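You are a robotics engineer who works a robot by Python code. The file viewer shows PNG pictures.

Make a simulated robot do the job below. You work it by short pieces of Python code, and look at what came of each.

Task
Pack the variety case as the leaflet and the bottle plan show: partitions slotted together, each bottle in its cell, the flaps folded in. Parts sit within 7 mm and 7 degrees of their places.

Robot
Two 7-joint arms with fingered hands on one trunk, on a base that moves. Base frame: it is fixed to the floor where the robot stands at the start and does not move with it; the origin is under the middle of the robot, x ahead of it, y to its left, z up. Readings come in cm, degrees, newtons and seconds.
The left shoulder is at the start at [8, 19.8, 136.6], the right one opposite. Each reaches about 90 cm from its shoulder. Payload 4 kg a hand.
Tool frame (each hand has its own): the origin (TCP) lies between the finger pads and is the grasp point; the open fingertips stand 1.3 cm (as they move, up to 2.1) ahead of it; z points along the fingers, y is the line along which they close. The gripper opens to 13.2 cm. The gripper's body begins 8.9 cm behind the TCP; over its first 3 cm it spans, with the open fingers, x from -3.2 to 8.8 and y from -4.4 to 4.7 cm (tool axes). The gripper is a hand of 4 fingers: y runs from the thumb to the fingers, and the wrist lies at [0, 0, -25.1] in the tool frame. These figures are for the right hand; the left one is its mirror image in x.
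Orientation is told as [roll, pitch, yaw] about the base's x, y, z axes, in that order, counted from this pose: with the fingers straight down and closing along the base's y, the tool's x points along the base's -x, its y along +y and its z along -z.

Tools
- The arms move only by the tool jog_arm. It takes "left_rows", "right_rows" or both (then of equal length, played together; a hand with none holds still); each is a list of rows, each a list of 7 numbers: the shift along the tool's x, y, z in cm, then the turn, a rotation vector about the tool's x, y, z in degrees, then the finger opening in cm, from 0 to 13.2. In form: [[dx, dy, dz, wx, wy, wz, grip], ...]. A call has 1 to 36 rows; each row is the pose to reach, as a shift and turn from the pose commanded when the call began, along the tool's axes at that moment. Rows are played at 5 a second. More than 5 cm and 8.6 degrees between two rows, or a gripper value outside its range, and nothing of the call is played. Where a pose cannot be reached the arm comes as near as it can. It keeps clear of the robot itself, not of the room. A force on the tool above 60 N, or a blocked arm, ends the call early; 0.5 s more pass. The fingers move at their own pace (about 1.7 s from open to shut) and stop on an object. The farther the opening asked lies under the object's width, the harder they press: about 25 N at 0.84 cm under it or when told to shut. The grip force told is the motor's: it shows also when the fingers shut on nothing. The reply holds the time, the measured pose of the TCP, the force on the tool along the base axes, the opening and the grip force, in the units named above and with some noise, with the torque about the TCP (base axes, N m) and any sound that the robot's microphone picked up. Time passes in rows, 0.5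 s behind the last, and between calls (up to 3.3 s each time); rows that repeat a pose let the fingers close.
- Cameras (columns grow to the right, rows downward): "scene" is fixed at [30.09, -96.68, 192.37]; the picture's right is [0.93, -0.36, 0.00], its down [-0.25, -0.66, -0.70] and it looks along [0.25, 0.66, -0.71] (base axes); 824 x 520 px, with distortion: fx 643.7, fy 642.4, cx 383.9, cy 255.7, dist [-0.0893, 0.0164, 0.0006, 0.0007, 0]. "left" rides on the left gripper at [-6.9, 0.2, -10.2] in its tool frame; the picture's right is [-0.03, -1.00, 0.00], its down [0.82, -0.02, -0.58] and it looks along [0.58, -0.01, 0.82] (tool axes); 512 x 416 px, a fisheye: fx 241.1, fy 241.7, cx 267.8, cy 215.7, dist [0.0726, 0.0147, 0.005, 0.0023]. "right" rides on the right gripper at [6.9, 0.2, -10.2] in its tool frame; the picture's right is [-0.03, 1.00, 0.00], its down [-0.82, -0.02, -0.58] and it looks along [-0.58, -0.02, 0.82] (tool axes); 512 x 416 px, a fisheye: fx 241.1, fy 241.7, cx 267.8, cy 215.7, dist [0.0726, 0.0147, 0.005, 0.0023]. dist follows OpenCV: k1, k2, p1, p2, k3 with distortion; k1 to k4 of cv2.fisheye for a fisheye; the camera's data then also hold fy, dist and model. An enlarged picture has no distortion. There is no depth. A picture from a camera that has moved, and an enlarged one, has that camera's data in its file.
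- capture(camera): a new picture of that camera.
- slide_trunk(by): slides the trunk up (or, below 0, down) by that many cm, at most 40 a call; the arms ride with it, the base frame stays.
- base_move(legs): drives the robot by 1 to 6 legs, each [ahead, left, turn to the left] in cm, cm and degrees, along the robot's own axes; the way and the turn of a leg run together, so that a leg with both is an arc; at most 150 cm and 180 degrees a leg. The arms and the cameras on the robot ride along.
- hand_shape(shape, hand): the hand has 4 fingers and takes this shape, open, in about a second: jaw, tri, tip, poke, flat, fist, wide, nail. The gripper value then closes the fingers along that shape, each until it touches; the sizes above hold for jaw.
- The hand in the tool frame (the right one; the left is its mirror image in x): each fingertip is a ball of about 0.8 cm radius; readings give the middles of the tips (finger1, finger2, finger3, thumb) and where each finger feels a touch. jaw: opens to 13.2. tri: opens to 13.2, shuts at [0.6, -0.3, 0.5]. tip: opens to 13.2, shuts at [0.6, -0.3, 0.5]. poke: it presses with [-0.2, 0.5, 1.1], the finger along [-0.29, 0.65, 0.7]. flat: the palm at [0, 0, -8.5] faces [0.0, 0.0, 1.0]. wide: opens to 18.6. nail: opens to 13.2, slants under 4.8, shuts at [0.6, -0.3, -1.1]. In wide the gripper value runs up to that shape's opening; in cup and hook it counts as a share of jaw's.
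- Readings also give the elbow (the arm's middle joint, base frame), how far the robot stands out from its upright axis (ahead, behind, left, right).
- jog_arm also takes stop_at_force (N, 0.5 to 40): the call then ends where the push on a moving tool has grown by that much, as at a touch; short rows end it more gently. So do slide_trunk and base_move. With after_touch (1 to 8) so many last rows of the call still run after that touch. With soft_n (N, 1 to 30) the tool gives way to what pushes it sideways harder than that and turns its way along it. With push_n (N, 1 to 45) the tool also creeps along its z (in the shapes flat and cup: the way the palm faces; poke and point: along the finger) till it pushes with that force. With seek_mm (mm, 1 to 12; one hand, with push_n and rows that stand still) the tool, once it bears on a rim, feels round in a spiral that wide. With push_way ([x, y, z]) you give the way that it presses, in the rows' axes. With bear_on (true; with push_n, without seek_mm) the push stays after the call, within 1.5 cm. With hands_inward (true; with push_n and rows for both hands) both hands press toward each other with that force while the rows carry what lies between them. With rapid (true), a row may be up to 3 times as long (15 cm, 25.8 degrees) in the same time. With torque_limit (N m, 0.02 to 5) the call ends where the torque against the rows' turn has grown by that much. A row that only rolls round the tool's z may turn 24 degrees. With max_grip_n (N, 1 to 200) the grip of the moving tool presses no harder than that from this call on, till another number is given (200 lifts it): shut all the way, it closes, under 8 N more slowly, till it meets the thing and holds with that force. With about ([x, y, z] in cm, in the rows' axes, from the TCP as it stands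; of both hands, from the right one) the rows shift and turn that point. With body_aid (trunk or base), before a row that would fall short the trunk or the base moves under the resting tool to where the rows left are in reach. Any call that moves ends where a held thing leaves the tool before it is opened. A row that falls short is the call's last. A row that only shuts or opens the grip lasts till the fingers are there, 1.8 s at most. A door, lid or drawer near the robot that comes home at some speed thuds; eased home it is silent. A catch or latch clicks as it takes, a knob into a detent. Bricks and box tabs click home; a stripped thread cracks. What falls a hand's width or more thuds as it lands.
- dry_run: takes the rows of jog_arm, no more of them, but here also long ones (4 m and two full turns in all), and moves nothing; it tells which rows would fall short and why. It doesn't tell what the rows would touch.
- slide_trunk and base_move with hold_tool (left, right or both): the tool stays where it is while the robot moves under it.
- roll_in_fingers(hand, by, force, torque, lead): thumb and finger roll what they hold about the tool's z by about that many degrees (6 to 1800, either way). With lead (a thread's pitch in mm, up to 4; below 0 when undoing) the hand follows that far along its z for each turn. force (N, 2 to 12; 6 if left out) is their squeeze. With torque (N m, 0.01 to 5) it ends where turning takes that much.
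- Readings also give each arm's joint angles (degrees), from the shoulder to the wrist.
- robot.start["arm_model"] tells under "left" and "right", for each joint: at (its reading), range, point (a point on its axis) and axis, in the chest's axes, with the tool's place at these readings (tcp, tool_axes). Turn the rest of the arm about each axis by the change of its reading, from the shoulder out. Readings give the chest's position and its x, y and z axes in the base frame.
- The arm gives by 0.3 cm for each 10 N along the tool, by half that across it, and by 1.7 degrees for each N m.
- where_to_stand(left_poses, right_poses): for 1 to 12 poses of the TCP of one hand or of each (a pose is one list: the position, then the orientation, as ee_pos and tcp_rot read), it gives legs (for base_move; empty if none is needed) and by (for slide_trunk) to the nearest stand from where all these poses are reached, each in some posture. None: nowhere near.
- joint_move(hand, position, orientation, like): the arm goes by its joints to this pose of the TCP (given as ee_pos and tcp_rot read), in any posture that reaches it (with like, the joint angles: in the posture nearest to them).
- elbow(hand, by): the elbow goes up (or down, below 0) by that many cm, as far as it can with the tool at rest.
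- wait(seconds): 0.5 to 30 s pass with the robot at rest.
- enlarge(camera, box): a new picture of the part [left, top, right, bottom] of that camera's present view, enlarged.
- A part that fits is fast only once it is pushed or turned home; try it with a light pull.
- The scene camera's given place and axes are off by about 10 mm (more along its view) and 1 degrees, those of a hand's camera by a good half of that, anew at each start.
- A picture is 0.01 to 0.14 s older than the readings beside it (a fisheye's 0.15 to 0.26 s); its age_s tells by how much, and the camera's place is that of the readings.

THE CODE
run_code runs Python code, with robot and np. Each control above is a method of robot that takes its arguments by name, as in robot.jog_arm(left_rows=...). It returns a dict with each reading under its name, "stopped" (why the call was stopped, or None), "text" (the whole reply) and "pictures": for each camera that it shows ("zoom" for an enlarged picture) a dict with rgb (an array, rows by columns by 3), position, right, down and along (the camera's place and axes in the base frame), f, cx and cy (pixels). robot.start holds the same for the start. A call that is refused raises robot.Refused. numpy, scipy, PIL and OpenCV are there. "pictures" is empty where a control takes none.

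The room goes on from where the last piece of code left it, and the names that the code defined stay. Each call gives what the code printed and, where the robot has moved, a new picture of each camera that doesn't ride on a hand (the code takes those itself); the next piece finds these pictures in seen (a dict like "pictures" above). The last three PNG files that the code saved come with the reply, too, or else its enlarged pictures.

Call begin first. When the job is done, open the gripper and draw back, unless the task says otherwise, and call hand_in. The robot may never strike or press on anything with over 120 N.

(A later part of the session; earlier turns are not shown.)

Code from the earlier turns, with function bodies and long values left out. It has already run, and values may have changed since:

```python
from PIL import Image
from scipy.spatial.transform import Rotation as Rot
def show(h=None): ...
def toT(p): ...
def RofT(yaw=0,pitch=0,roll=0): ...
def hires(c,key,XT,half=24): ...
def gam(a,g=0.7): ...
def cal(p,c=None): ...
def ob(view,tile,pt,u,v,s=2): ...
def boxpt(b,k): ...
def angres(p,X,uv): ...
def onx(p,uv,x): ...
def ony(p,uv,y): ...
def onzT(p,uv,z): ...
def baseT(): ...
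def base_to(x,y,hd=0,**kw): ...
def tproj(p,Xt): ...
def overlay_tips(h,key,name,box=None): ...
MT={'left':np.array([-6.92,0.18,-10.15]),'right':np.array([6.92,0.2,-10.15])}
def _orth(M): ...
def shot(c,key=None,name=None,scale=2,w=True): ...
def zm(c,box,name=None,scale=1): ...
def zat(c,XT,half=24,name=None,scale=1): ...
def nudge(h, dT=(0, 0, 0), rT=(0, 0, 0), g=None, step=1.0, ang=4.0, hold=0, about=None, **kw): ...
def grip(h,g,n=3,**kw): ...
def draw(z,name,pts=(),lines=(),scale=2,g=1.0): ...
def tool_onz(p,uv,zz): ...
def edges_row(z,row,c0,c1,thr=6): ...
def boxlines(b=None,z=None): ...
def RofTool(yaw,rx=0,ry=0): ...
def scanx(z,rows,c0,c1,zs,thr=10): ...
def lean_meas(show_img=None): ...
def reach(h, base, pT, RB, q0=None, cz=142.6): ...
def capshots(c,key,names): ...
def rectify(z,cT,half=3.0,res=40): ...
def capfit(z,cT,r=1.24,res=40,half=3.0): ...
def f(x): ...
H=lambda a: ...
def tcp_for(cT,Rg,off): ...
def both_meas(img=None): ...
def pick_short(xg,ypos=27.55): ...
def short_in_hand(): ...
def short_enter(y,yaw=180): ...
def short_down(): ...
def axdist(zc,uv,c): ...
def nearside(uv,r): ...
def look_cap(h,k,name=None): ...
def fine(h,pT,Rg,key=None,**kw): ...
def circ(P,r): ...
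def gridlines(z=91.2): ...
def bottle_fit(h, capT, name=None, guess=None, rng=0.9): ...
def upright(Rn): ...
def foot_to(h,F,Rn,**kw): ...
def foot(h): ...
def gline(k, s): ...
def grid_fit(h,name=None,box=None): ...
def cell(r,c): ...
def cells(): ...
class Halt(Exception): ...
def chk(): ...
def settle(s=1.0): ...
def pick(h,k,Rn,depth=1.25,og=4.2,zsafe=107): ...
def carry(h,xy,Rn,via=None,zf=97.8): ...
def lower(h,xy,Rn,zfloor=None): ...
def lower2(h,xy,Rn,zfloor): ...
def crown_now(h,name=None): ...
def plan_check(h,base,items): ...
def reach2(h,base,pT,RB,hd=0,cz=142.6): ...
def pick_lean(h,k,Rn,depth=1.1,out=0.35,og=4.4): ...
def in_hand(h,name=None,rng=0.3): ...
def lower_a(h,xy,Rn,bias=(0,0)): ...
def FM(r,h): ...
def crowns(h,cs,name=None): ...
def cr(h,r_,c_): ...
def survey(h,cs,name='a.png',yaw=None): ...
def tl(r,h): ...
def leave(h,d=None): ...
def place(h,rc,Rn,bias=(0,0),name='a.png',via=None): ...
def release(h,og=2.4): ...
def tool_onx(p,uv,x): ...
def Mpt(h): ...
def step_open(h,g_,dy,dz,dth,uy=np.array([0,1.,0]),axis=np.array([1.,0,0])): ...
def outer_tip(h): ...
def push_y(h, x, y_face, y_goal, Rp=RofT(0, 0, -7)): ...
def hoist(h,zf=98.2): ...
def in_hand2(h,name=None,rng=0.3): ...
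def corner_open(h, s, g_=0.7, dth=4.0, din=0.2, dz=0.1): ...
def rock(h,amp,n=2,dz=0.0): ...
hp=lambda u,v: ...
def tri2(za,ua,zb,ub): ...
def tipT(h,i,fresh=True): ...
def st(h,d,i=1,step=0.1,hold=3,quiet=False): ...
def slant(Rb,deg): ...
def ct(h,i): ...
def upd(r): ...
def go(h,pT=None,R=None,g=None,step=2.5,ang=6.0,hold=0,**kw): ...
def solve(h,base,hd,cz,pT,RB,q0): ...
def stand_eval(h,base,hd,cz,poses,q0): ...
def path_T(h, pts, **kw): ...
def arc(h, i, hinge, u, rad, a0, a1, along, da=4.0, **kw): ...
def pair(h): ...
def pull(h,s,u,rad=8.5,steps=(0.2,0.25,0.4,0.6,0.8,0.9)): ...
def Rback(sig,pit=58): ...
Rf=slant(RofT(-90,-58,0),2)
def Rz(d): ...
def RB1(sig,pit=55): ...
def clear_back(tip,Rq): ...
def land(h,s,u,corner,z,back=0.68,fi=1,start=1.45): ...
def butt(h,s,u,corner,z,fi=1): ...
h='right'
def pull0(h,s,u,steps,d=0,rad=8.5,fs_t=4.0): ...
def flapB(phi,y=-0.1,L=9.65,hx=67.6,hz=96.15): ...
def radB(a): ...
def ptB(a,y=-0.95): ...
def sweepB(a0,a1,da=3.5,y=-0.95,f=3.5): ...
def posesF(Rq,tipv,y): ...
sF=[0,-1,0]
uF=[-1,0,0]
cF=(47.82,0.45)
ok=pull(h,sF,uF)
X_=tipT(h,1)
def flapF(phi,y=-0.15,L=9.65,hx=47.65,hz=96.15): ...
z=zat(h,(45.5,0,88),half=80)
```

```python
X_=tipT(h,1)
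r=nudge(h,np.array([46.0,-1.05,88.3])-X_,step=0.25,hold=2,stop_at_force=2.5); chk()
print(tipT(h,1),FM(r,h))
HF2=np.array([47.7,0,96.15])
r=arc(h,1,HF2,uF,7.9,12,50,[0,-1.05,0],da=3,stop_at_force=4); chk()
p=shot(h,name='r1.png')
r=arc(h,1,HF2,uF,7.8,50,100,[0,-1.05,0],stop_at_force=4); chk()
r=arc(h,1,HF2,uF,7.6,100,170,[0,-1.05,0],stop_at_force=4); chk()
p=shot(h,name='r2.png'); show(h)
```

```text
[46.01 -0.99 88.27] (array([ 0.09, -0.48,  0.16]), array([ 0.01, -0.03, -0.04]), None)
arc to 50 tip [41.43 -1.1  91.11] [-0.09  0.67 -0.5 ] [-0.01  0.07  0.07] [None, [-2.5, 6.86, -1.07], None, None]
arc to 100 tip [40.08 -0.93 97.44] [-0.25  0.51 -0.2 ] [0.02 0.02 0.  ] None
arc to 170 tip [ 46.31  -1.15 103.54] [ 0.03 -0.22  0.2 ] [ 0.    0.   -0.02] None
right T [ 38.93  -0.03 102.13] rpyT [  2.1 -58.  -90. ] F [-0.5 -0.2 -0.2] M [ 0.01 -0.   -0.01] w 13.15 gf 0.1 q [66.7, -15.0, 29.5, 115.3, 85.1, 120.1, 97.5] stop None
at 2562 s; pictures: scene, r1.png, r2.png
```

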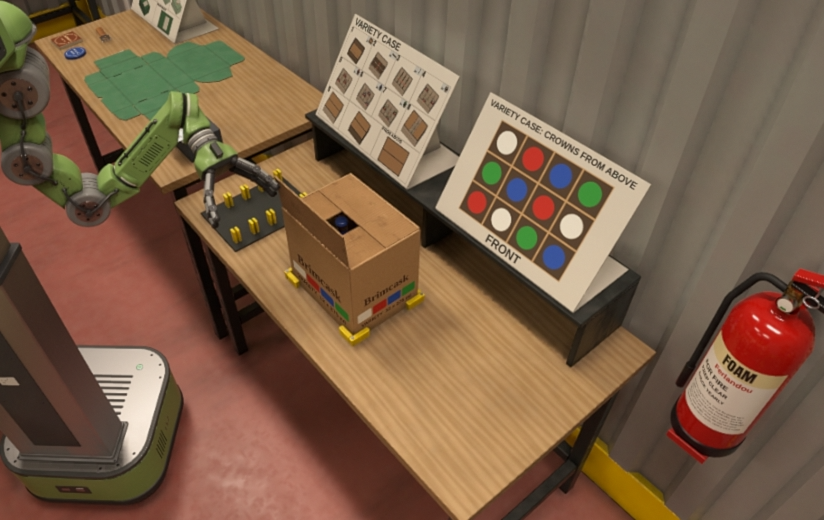

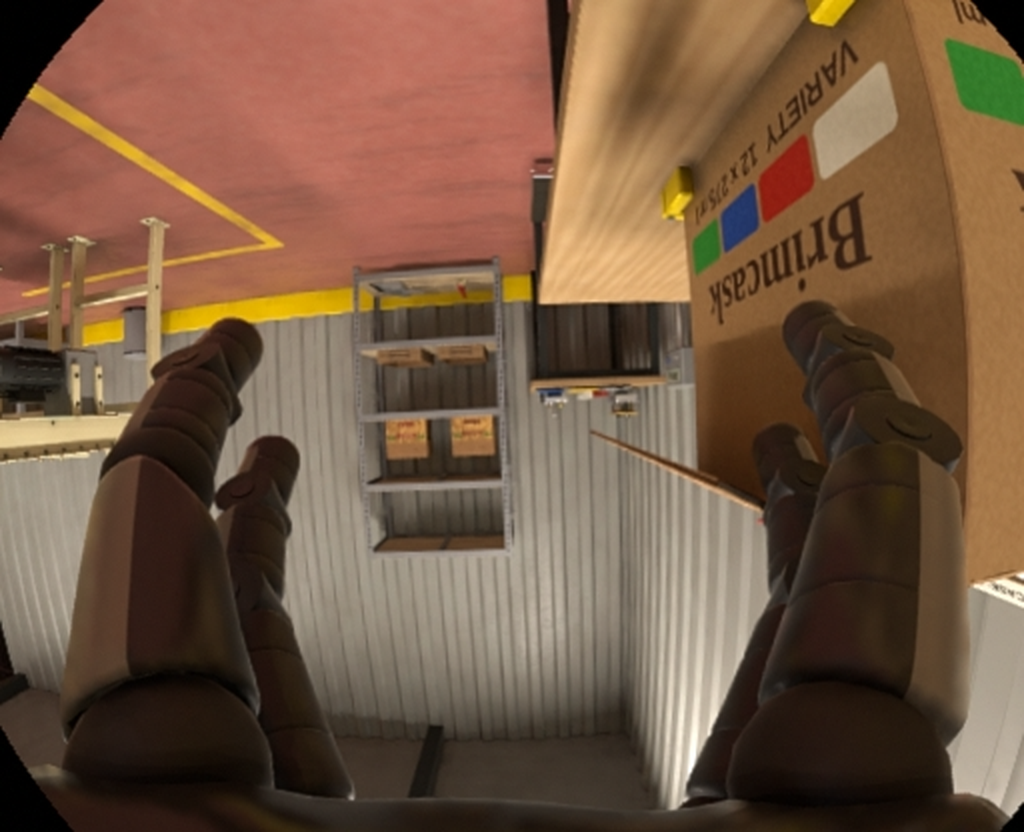

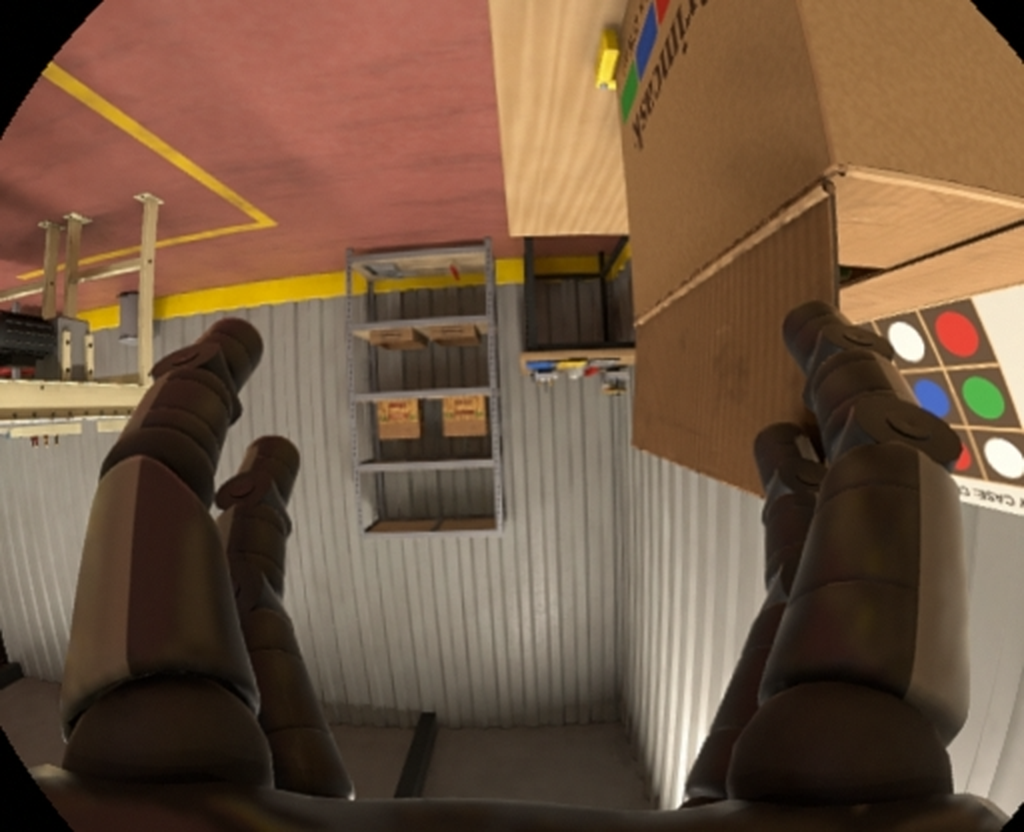

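```python
nudge(h,[-1.0,0,0],step=0.4)
X_=tipT(h,1)
Rf2=slant(RofT(-90,-30,0),2)
rv=np.degrees(toT(Rot.from_matrix(Rf2@Rf.T).as_rotvec()))
r=nudge(h,[0,-0.15,0],rv,about=X_,step=1,ang=2.5,stop_at_force=4); chk(); show(h)
print(tipT(h,1),tipT(h,0,False))
r=arc(h,1,HF2,uF,7.6,164,215,[0,-1.3,0],stop_at_force=3.5); chk()
p=shot(h,name='r1.png')
r=arc(h,1,HF2,uF,7.4,215,252,[0,-1.3,0],da=3,stop_at_force=3); chk()
p=shot(h,name='r2.png'); show(h); print(tipT(h,0,False))
```

```text
right T [ 38.07   0.22 102.85] rpyT [  2.1 -30.3 -90.2] F [ 0.8 -0.3  0.4] M [-0.02 -0.03 -0.02] w 13.15 gf 0.1 q [81.6, -17.1, 58.2, 97.7, 81.5, 160.5, 59.6] stop None
[ 45.38  -1.41 103.61] [ 45.4    1.65 101.77]
arc to 215 tip [ 52.03  -1.26 102.39] [-0.63  0.32  0.1 ] [-0.03 -0.02 -0.01] None
arc to 252 tip [54.73 -1.24 98.27] [-0.19 -0.25 -1.1 ] [0.02 0.02 0.  ] None
right T [47.38  0.32 97.59] rpyT [  2.1 -30.3 -90.2] F [ 0.5 -0.3  0.5] M [-0.01  0.01  0.  ] w 13.15 gf 0.1 q [74.4, 3.9, 33.5, 92.9, 92.6, 146.3, 81.2] stop None
[54.75  1.82 96.42]
at 2576 s; pictures: scene, r1.png, r2.png
```

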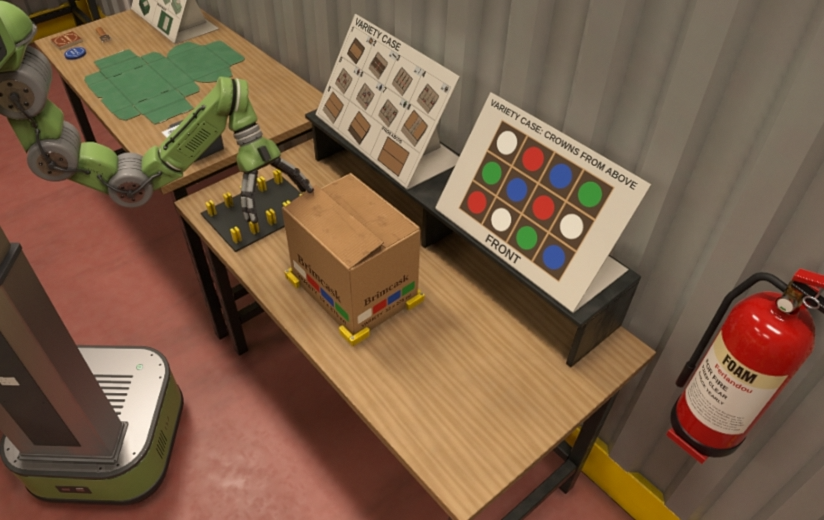

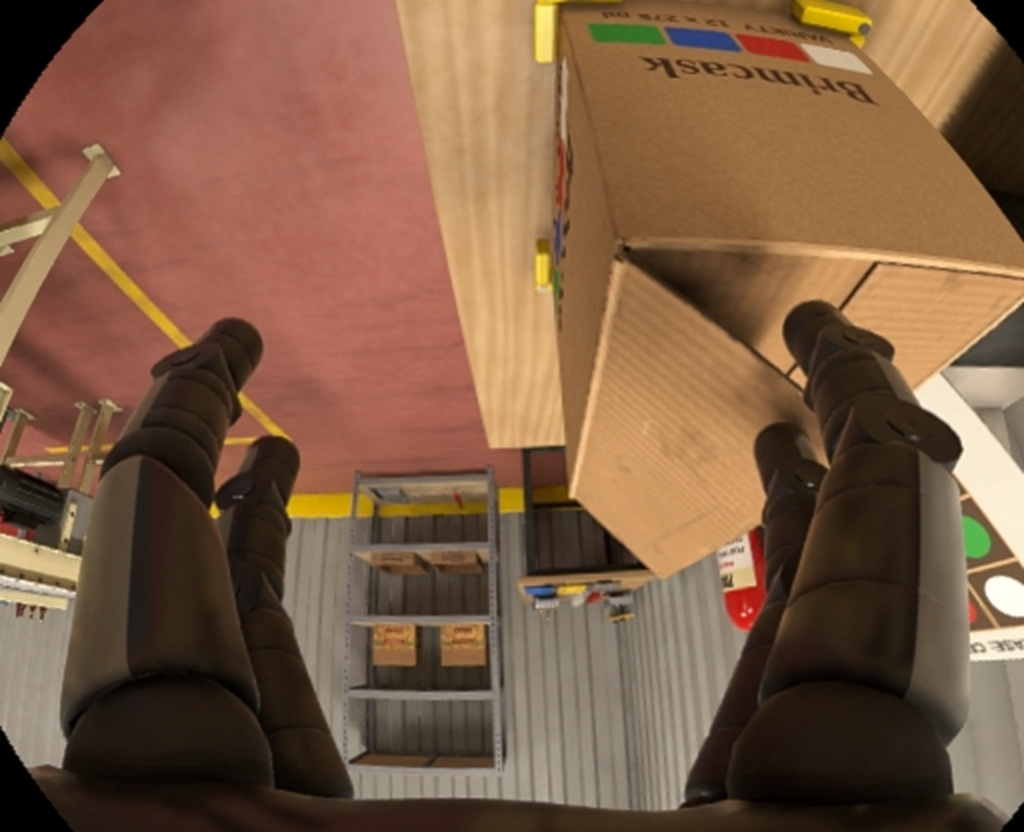

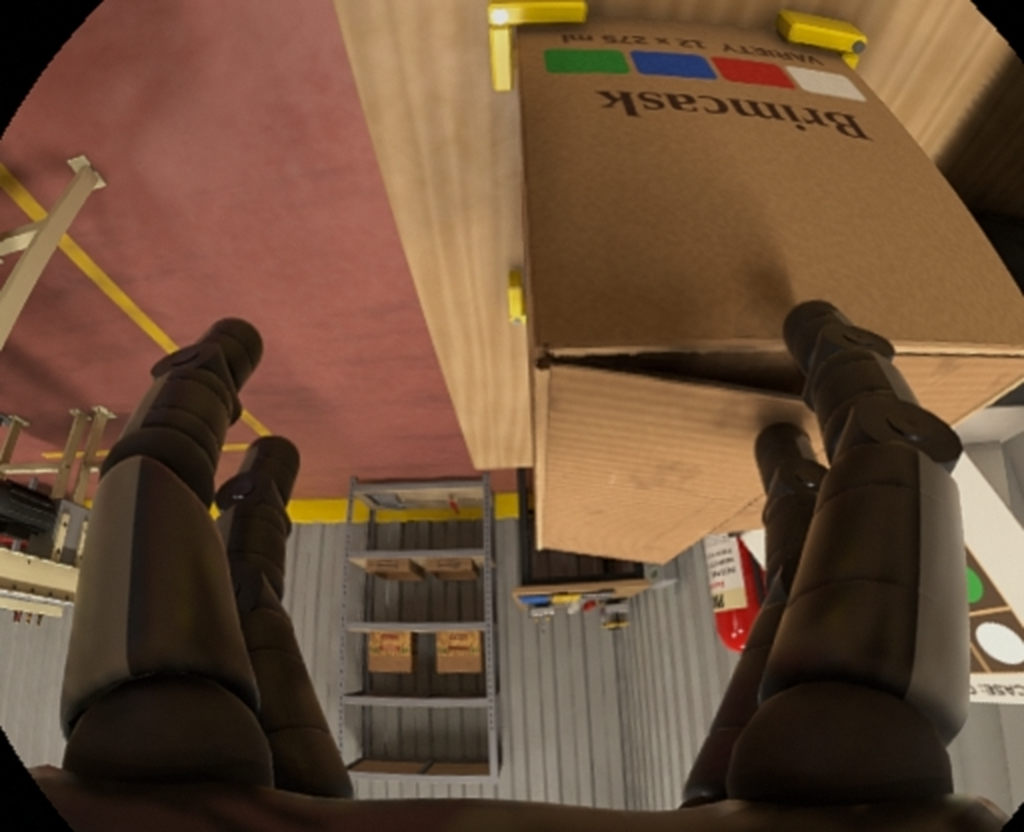

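```python
st(h,[0,0.2,0],i=1)
for k in range(14):
    F_,X_,tc=st(h,[0.02,0,-0.15 if X_[2]>97.3 else -0.1],i=1,step=0.15,hold=3)
    if F_[2]>1.6 or np.linalg.norm(F_)>3 or X_[2]<96.5: break
p=shot(h,name='r2.png')
```

```text
tip [54.69 -1.08 98.38] F [-0.2  0.  -0.1] contact None []
tip [54.84 -1.   98.18] F [ 0.  -0.1  0.3] contact None []
tip [54.85 -1.07 98.08] F [ 0.1 -0.1  0.1] contact None []
tip [54.9  -1.11 97.93] F [-0.1  0.3  0.2] contact None []
tip [54.82 -1.07 97.68] F [-0.1 -0.  -0.2] contact None []
tip [54.84 -1.09 97.64] F [-0.1  0.2  0.4] contact None []
tip [54.89 -1.05 97.47] F [-0.2  0.2 -0.3] contact None []
tip [54.9  -1.06 97.3 ] F [-0.3  0.3 -0. ] contact None []
tip [55.02 -1.02 97.15] F [0.2 0.2 0.1] contact None []
tip [55.02 -1.02 97.15] F [-0.1 -0.1  0.3] contact None []
tip [55.04 -1.03 97.  ] F [-0.1  0.2 -0. ] contact None []
tip [55.02 -0.97 96.81] F [ 0.2 -0.1  0.1] contact None []
tip [55.02 -0.97 96.81] F [-0.3 -0.1  0.2] contact None []
tip [55.04 -1.1  96.65] F [ 0.1 -0.1  0.7] contact [ 0.17 -0.13 -0.71] [1]
tip [54.95 -0.95 96.68] F [-0.2 -0.9  2.1] contact [ 0.66 -0.01 -0.65] [1]
at 2600 s; pictures: scene, r2.png
```

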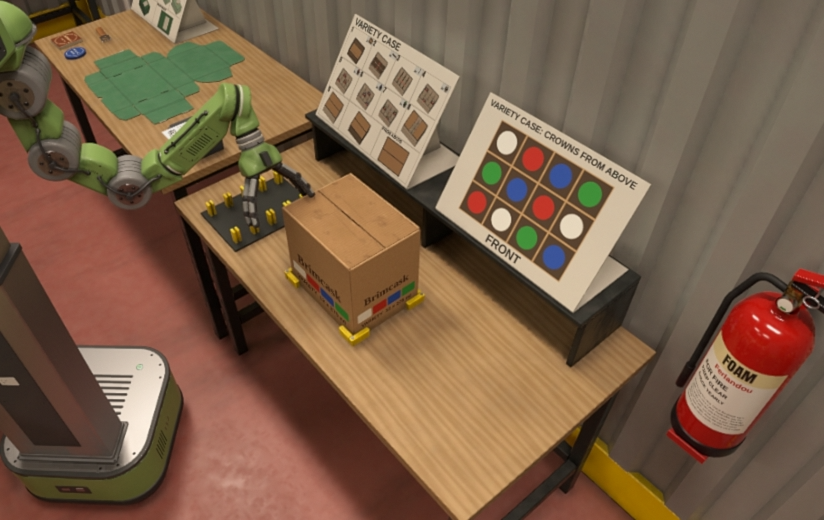

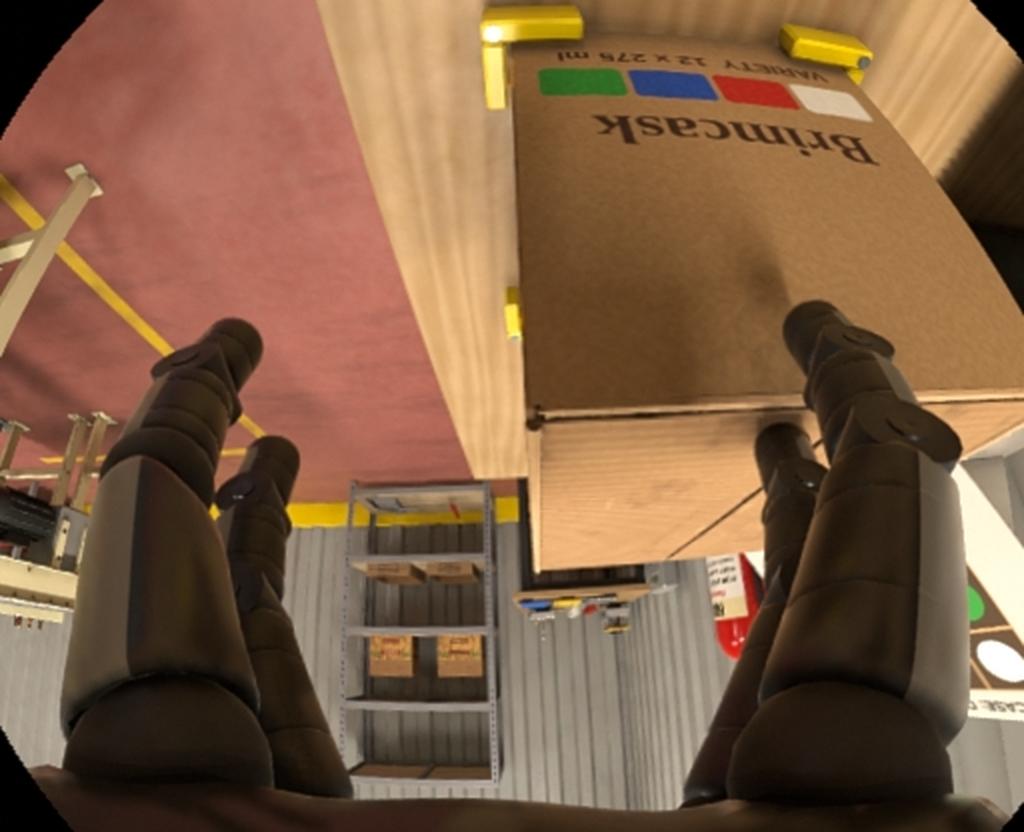

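```python
nudge(h,[0,0.3,1.2],step=0.4)
nudge(h,[0,6,1.5],step=1.5,stop_at_force=4); chk()
Rv=RofT(-90,-58,0)
camoff=toT(Rv@MT['right']); print(camoff)
go(h,np.array([57.6,21,96.9])-camoff,Rv,step=1.5,ang=4,stop_at_force=4); chk(); show(h)
p=shot(h,name='r2.png'); print(toT(p['position']))
z=zat(h,(57.6,0,96),half=135)
im=draw(z,None,lines=[((47.8,0,96.0),(67.45,0,96.0))],scale=2); Image.fromarray(im[::-1,::-1]).save('z.png')
```

```text
[ 0.2  12.27 -0.49]
right T [57.34  8.74 97.5 ] rpyT [  0.3 -57.4 -90. ] F [-0.4  0.8  0.9] M [0.   0.01 0.02] w 13.13 gf 0.0 q [49.6, 16.9, 18.5, 77.3, 74.7, 128.0, 115.3] stop None
[57.54 21.04 97.14]
at 2609 s; pictures: scene, r2.png, z.png
```

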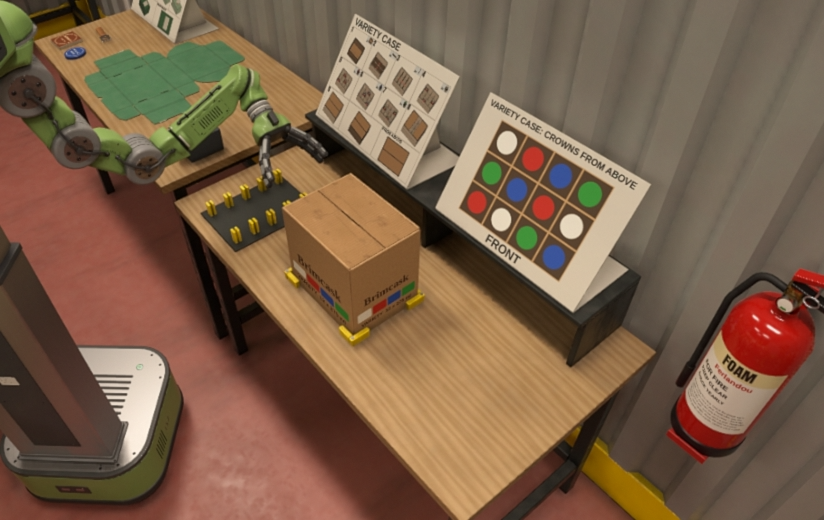

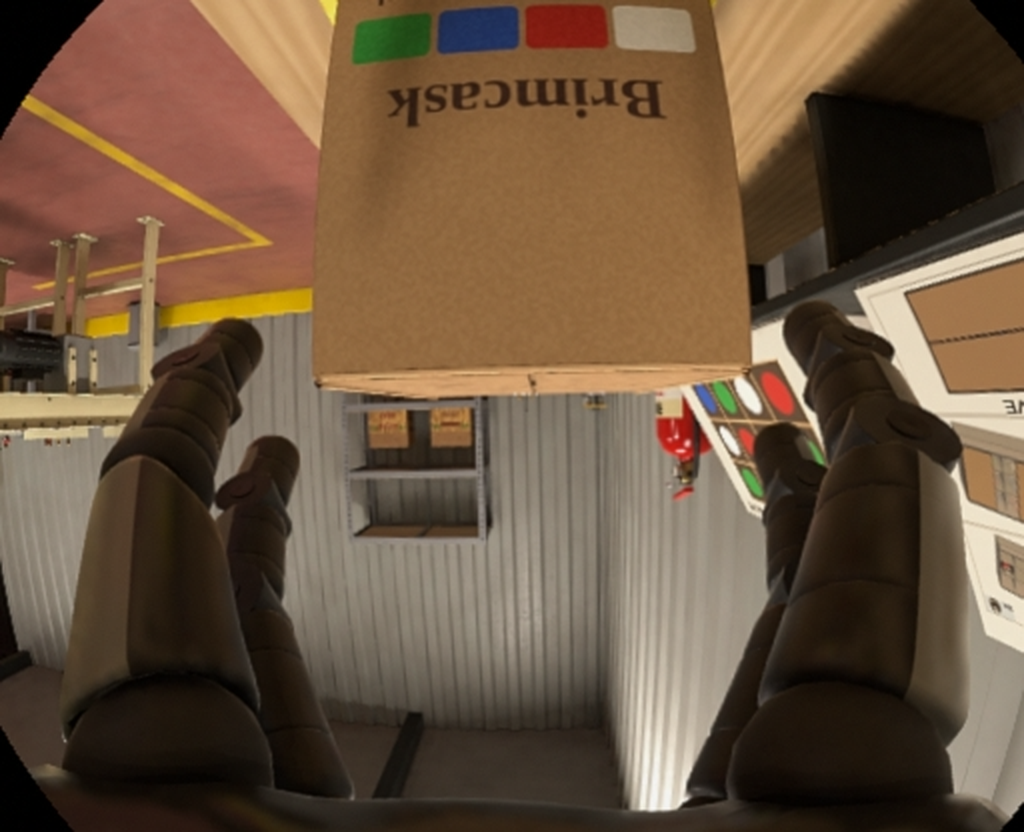

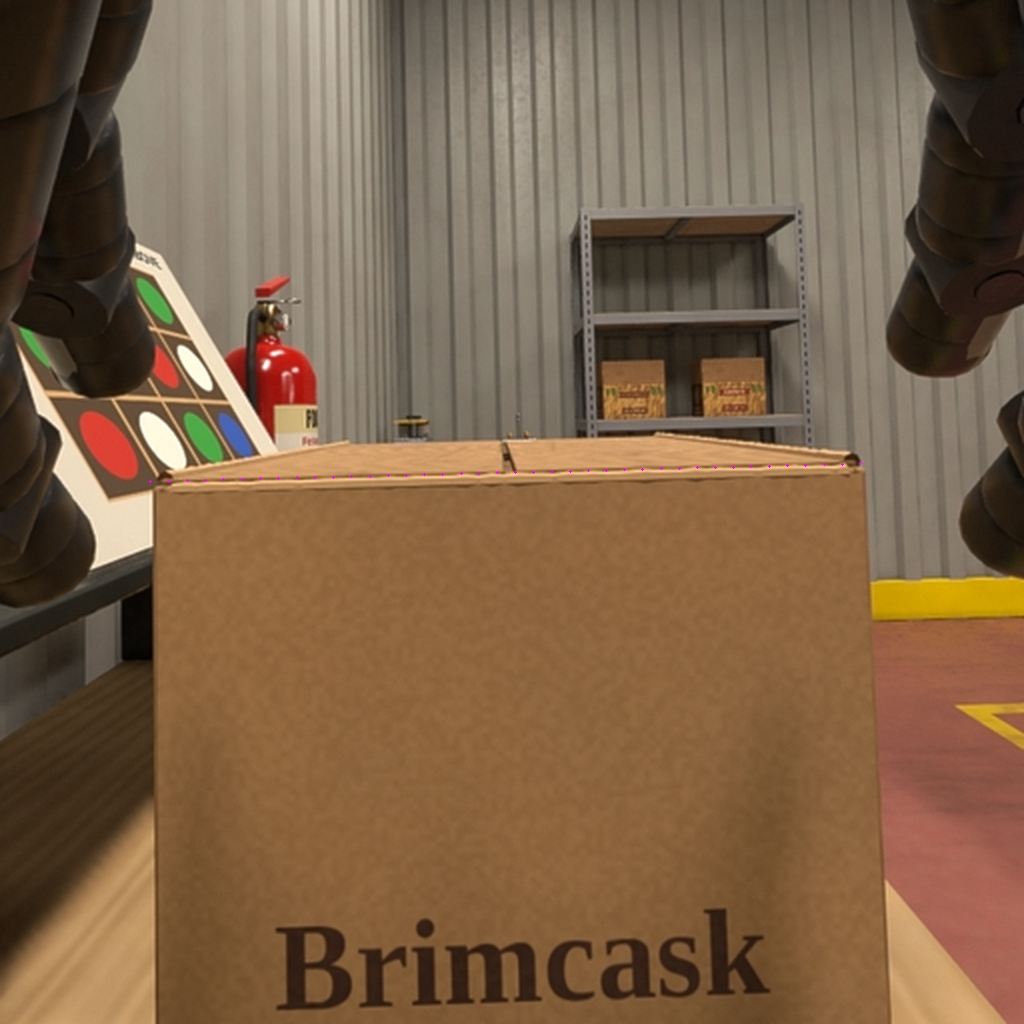

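```python
z=zat(h,(57.6,0,96),half=45); Image.fromarray(z['rgb'][::-1,::-1]).resize((900,900),Image.LANCZOS).save('z1.png')
go(h,(50,12,104),step=1.5,stop_at_force=5); chk()
go(h,(34,10,108),step=2,stop_at_force=5); chk()
upd(robot.hand_shape(shape='jaw',hand='right')); upd(robot.hand_shape(shape='jaw',hand='left'))
r=upd(robot.wait(seconds=8)); show()
s_=shot('scene',name='s.png',scale=1)
z=zm('scene',[255,155,455,355],'z2.png',2)
print(r['text'][-600:])
```

```text
left T [-15.83 103.87 103.92] rpyT [  0.   14.9 -75.4] F [ 0.4 -0.6  0.2] M [-0.04  0.01  0.01] w 13.2 gf 0.1 q [32.1, 1.2, 69.9, 58.9, 105.9, 157.0, 41.1] stop None
right T [ 33.94   9.94 108.15] rpyT [  0.3 -57.5 -90.2] F [-0.1  0.3 -0.6] M [0.   0.03 0.  ] w 13.13 gf 0.1 q [46.1, -29.1, 49.2, 118.6, 42.5, 157.1, 69.4] stop None
0.2, -0.6]
right_mean force: [0.0, -0.15, 0.01]
right_moment: [-0.01, 0.03, 0.0]
right_width: 13.13
right_gripper_force: 0.1
right_shape: jaw
right_fingertips: [[1.81, 7.39, 0.55], [-1.86, 7.34, 0.45], [-1.79, -7.44, 0.54], [1.76, -7.36, 0.53]]
right_joint angles: [46.1, -29.1, 49.2, 118.6, 42.5, 157.1, 69.4]
right_elbow: [1.02, 31.51, 101.15]
trunk travel left (down, up): [-71.3, 12.7]
robot x, y, heading: [-21.32, 30.99, 68.9]
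stands out: [56.8, 27.5, 55.1, 58.4]
chest position: [-21.34, 30.82, 130.32]
chest axes: [[0.3556, 0.9347, -0.0013], [-0.9347, 0.3556, -0.0003], [0.0002, 0.0014, 1.0]]
at 2631 s; pictures: scene, z1.png, s.png, z2.png
```

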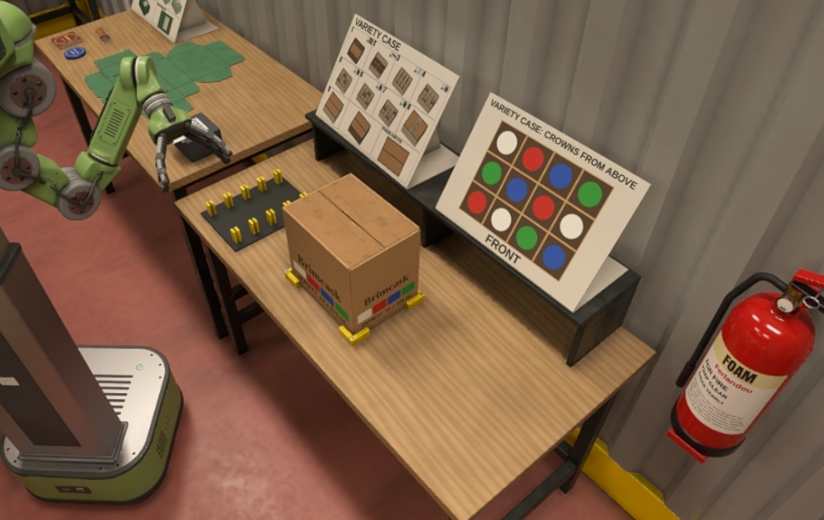

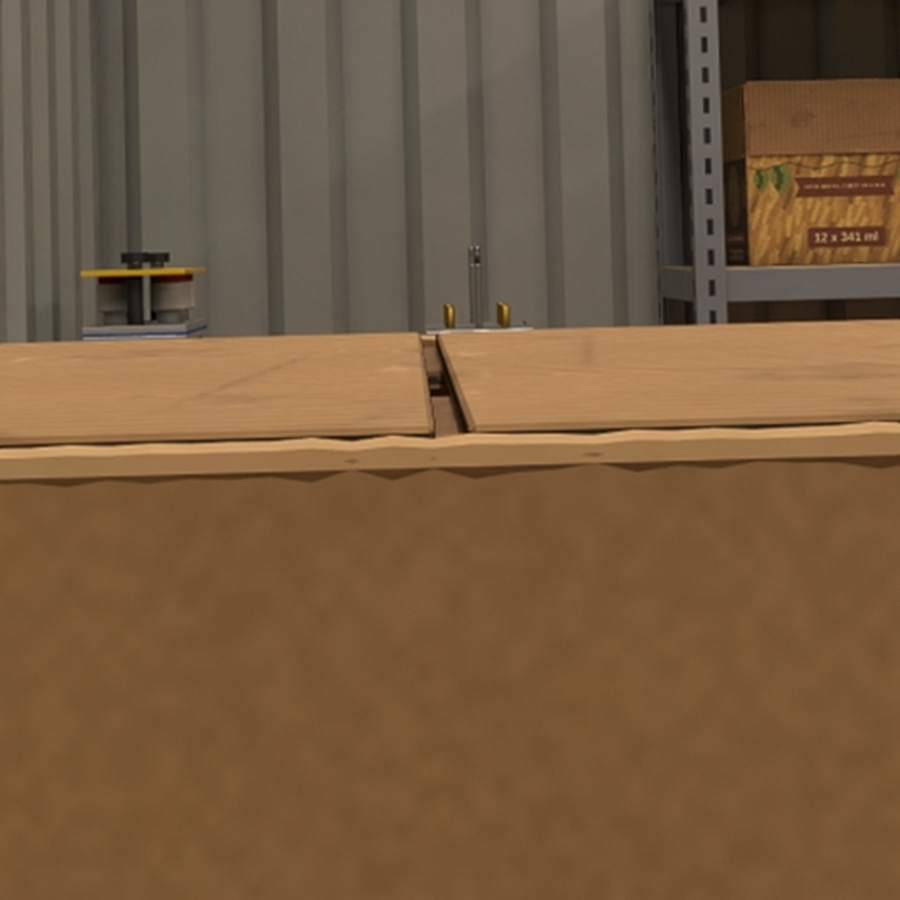

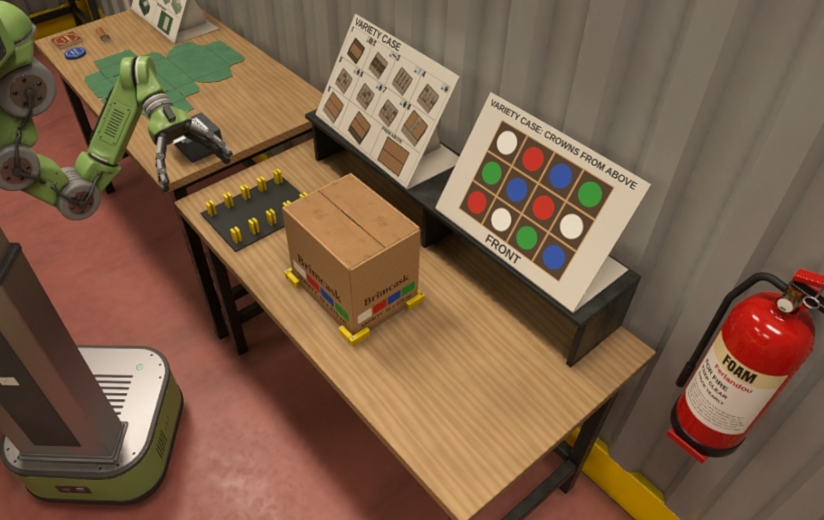

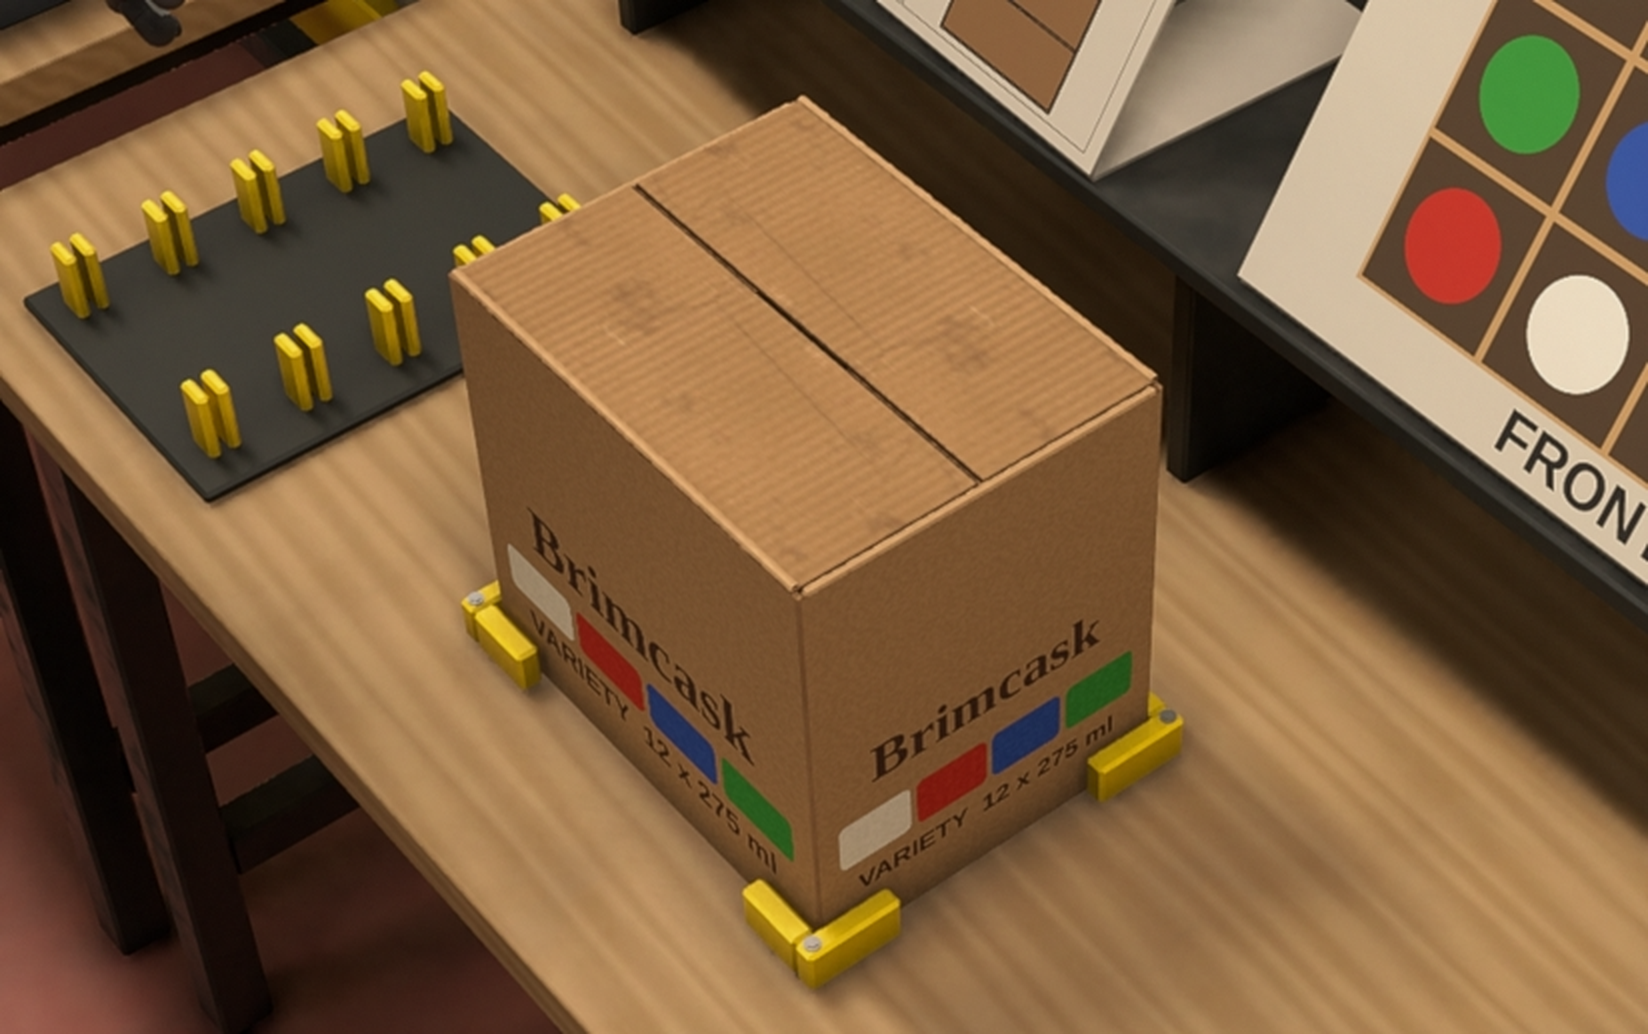

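Request:
hand_in()

```text
Handed in.
```

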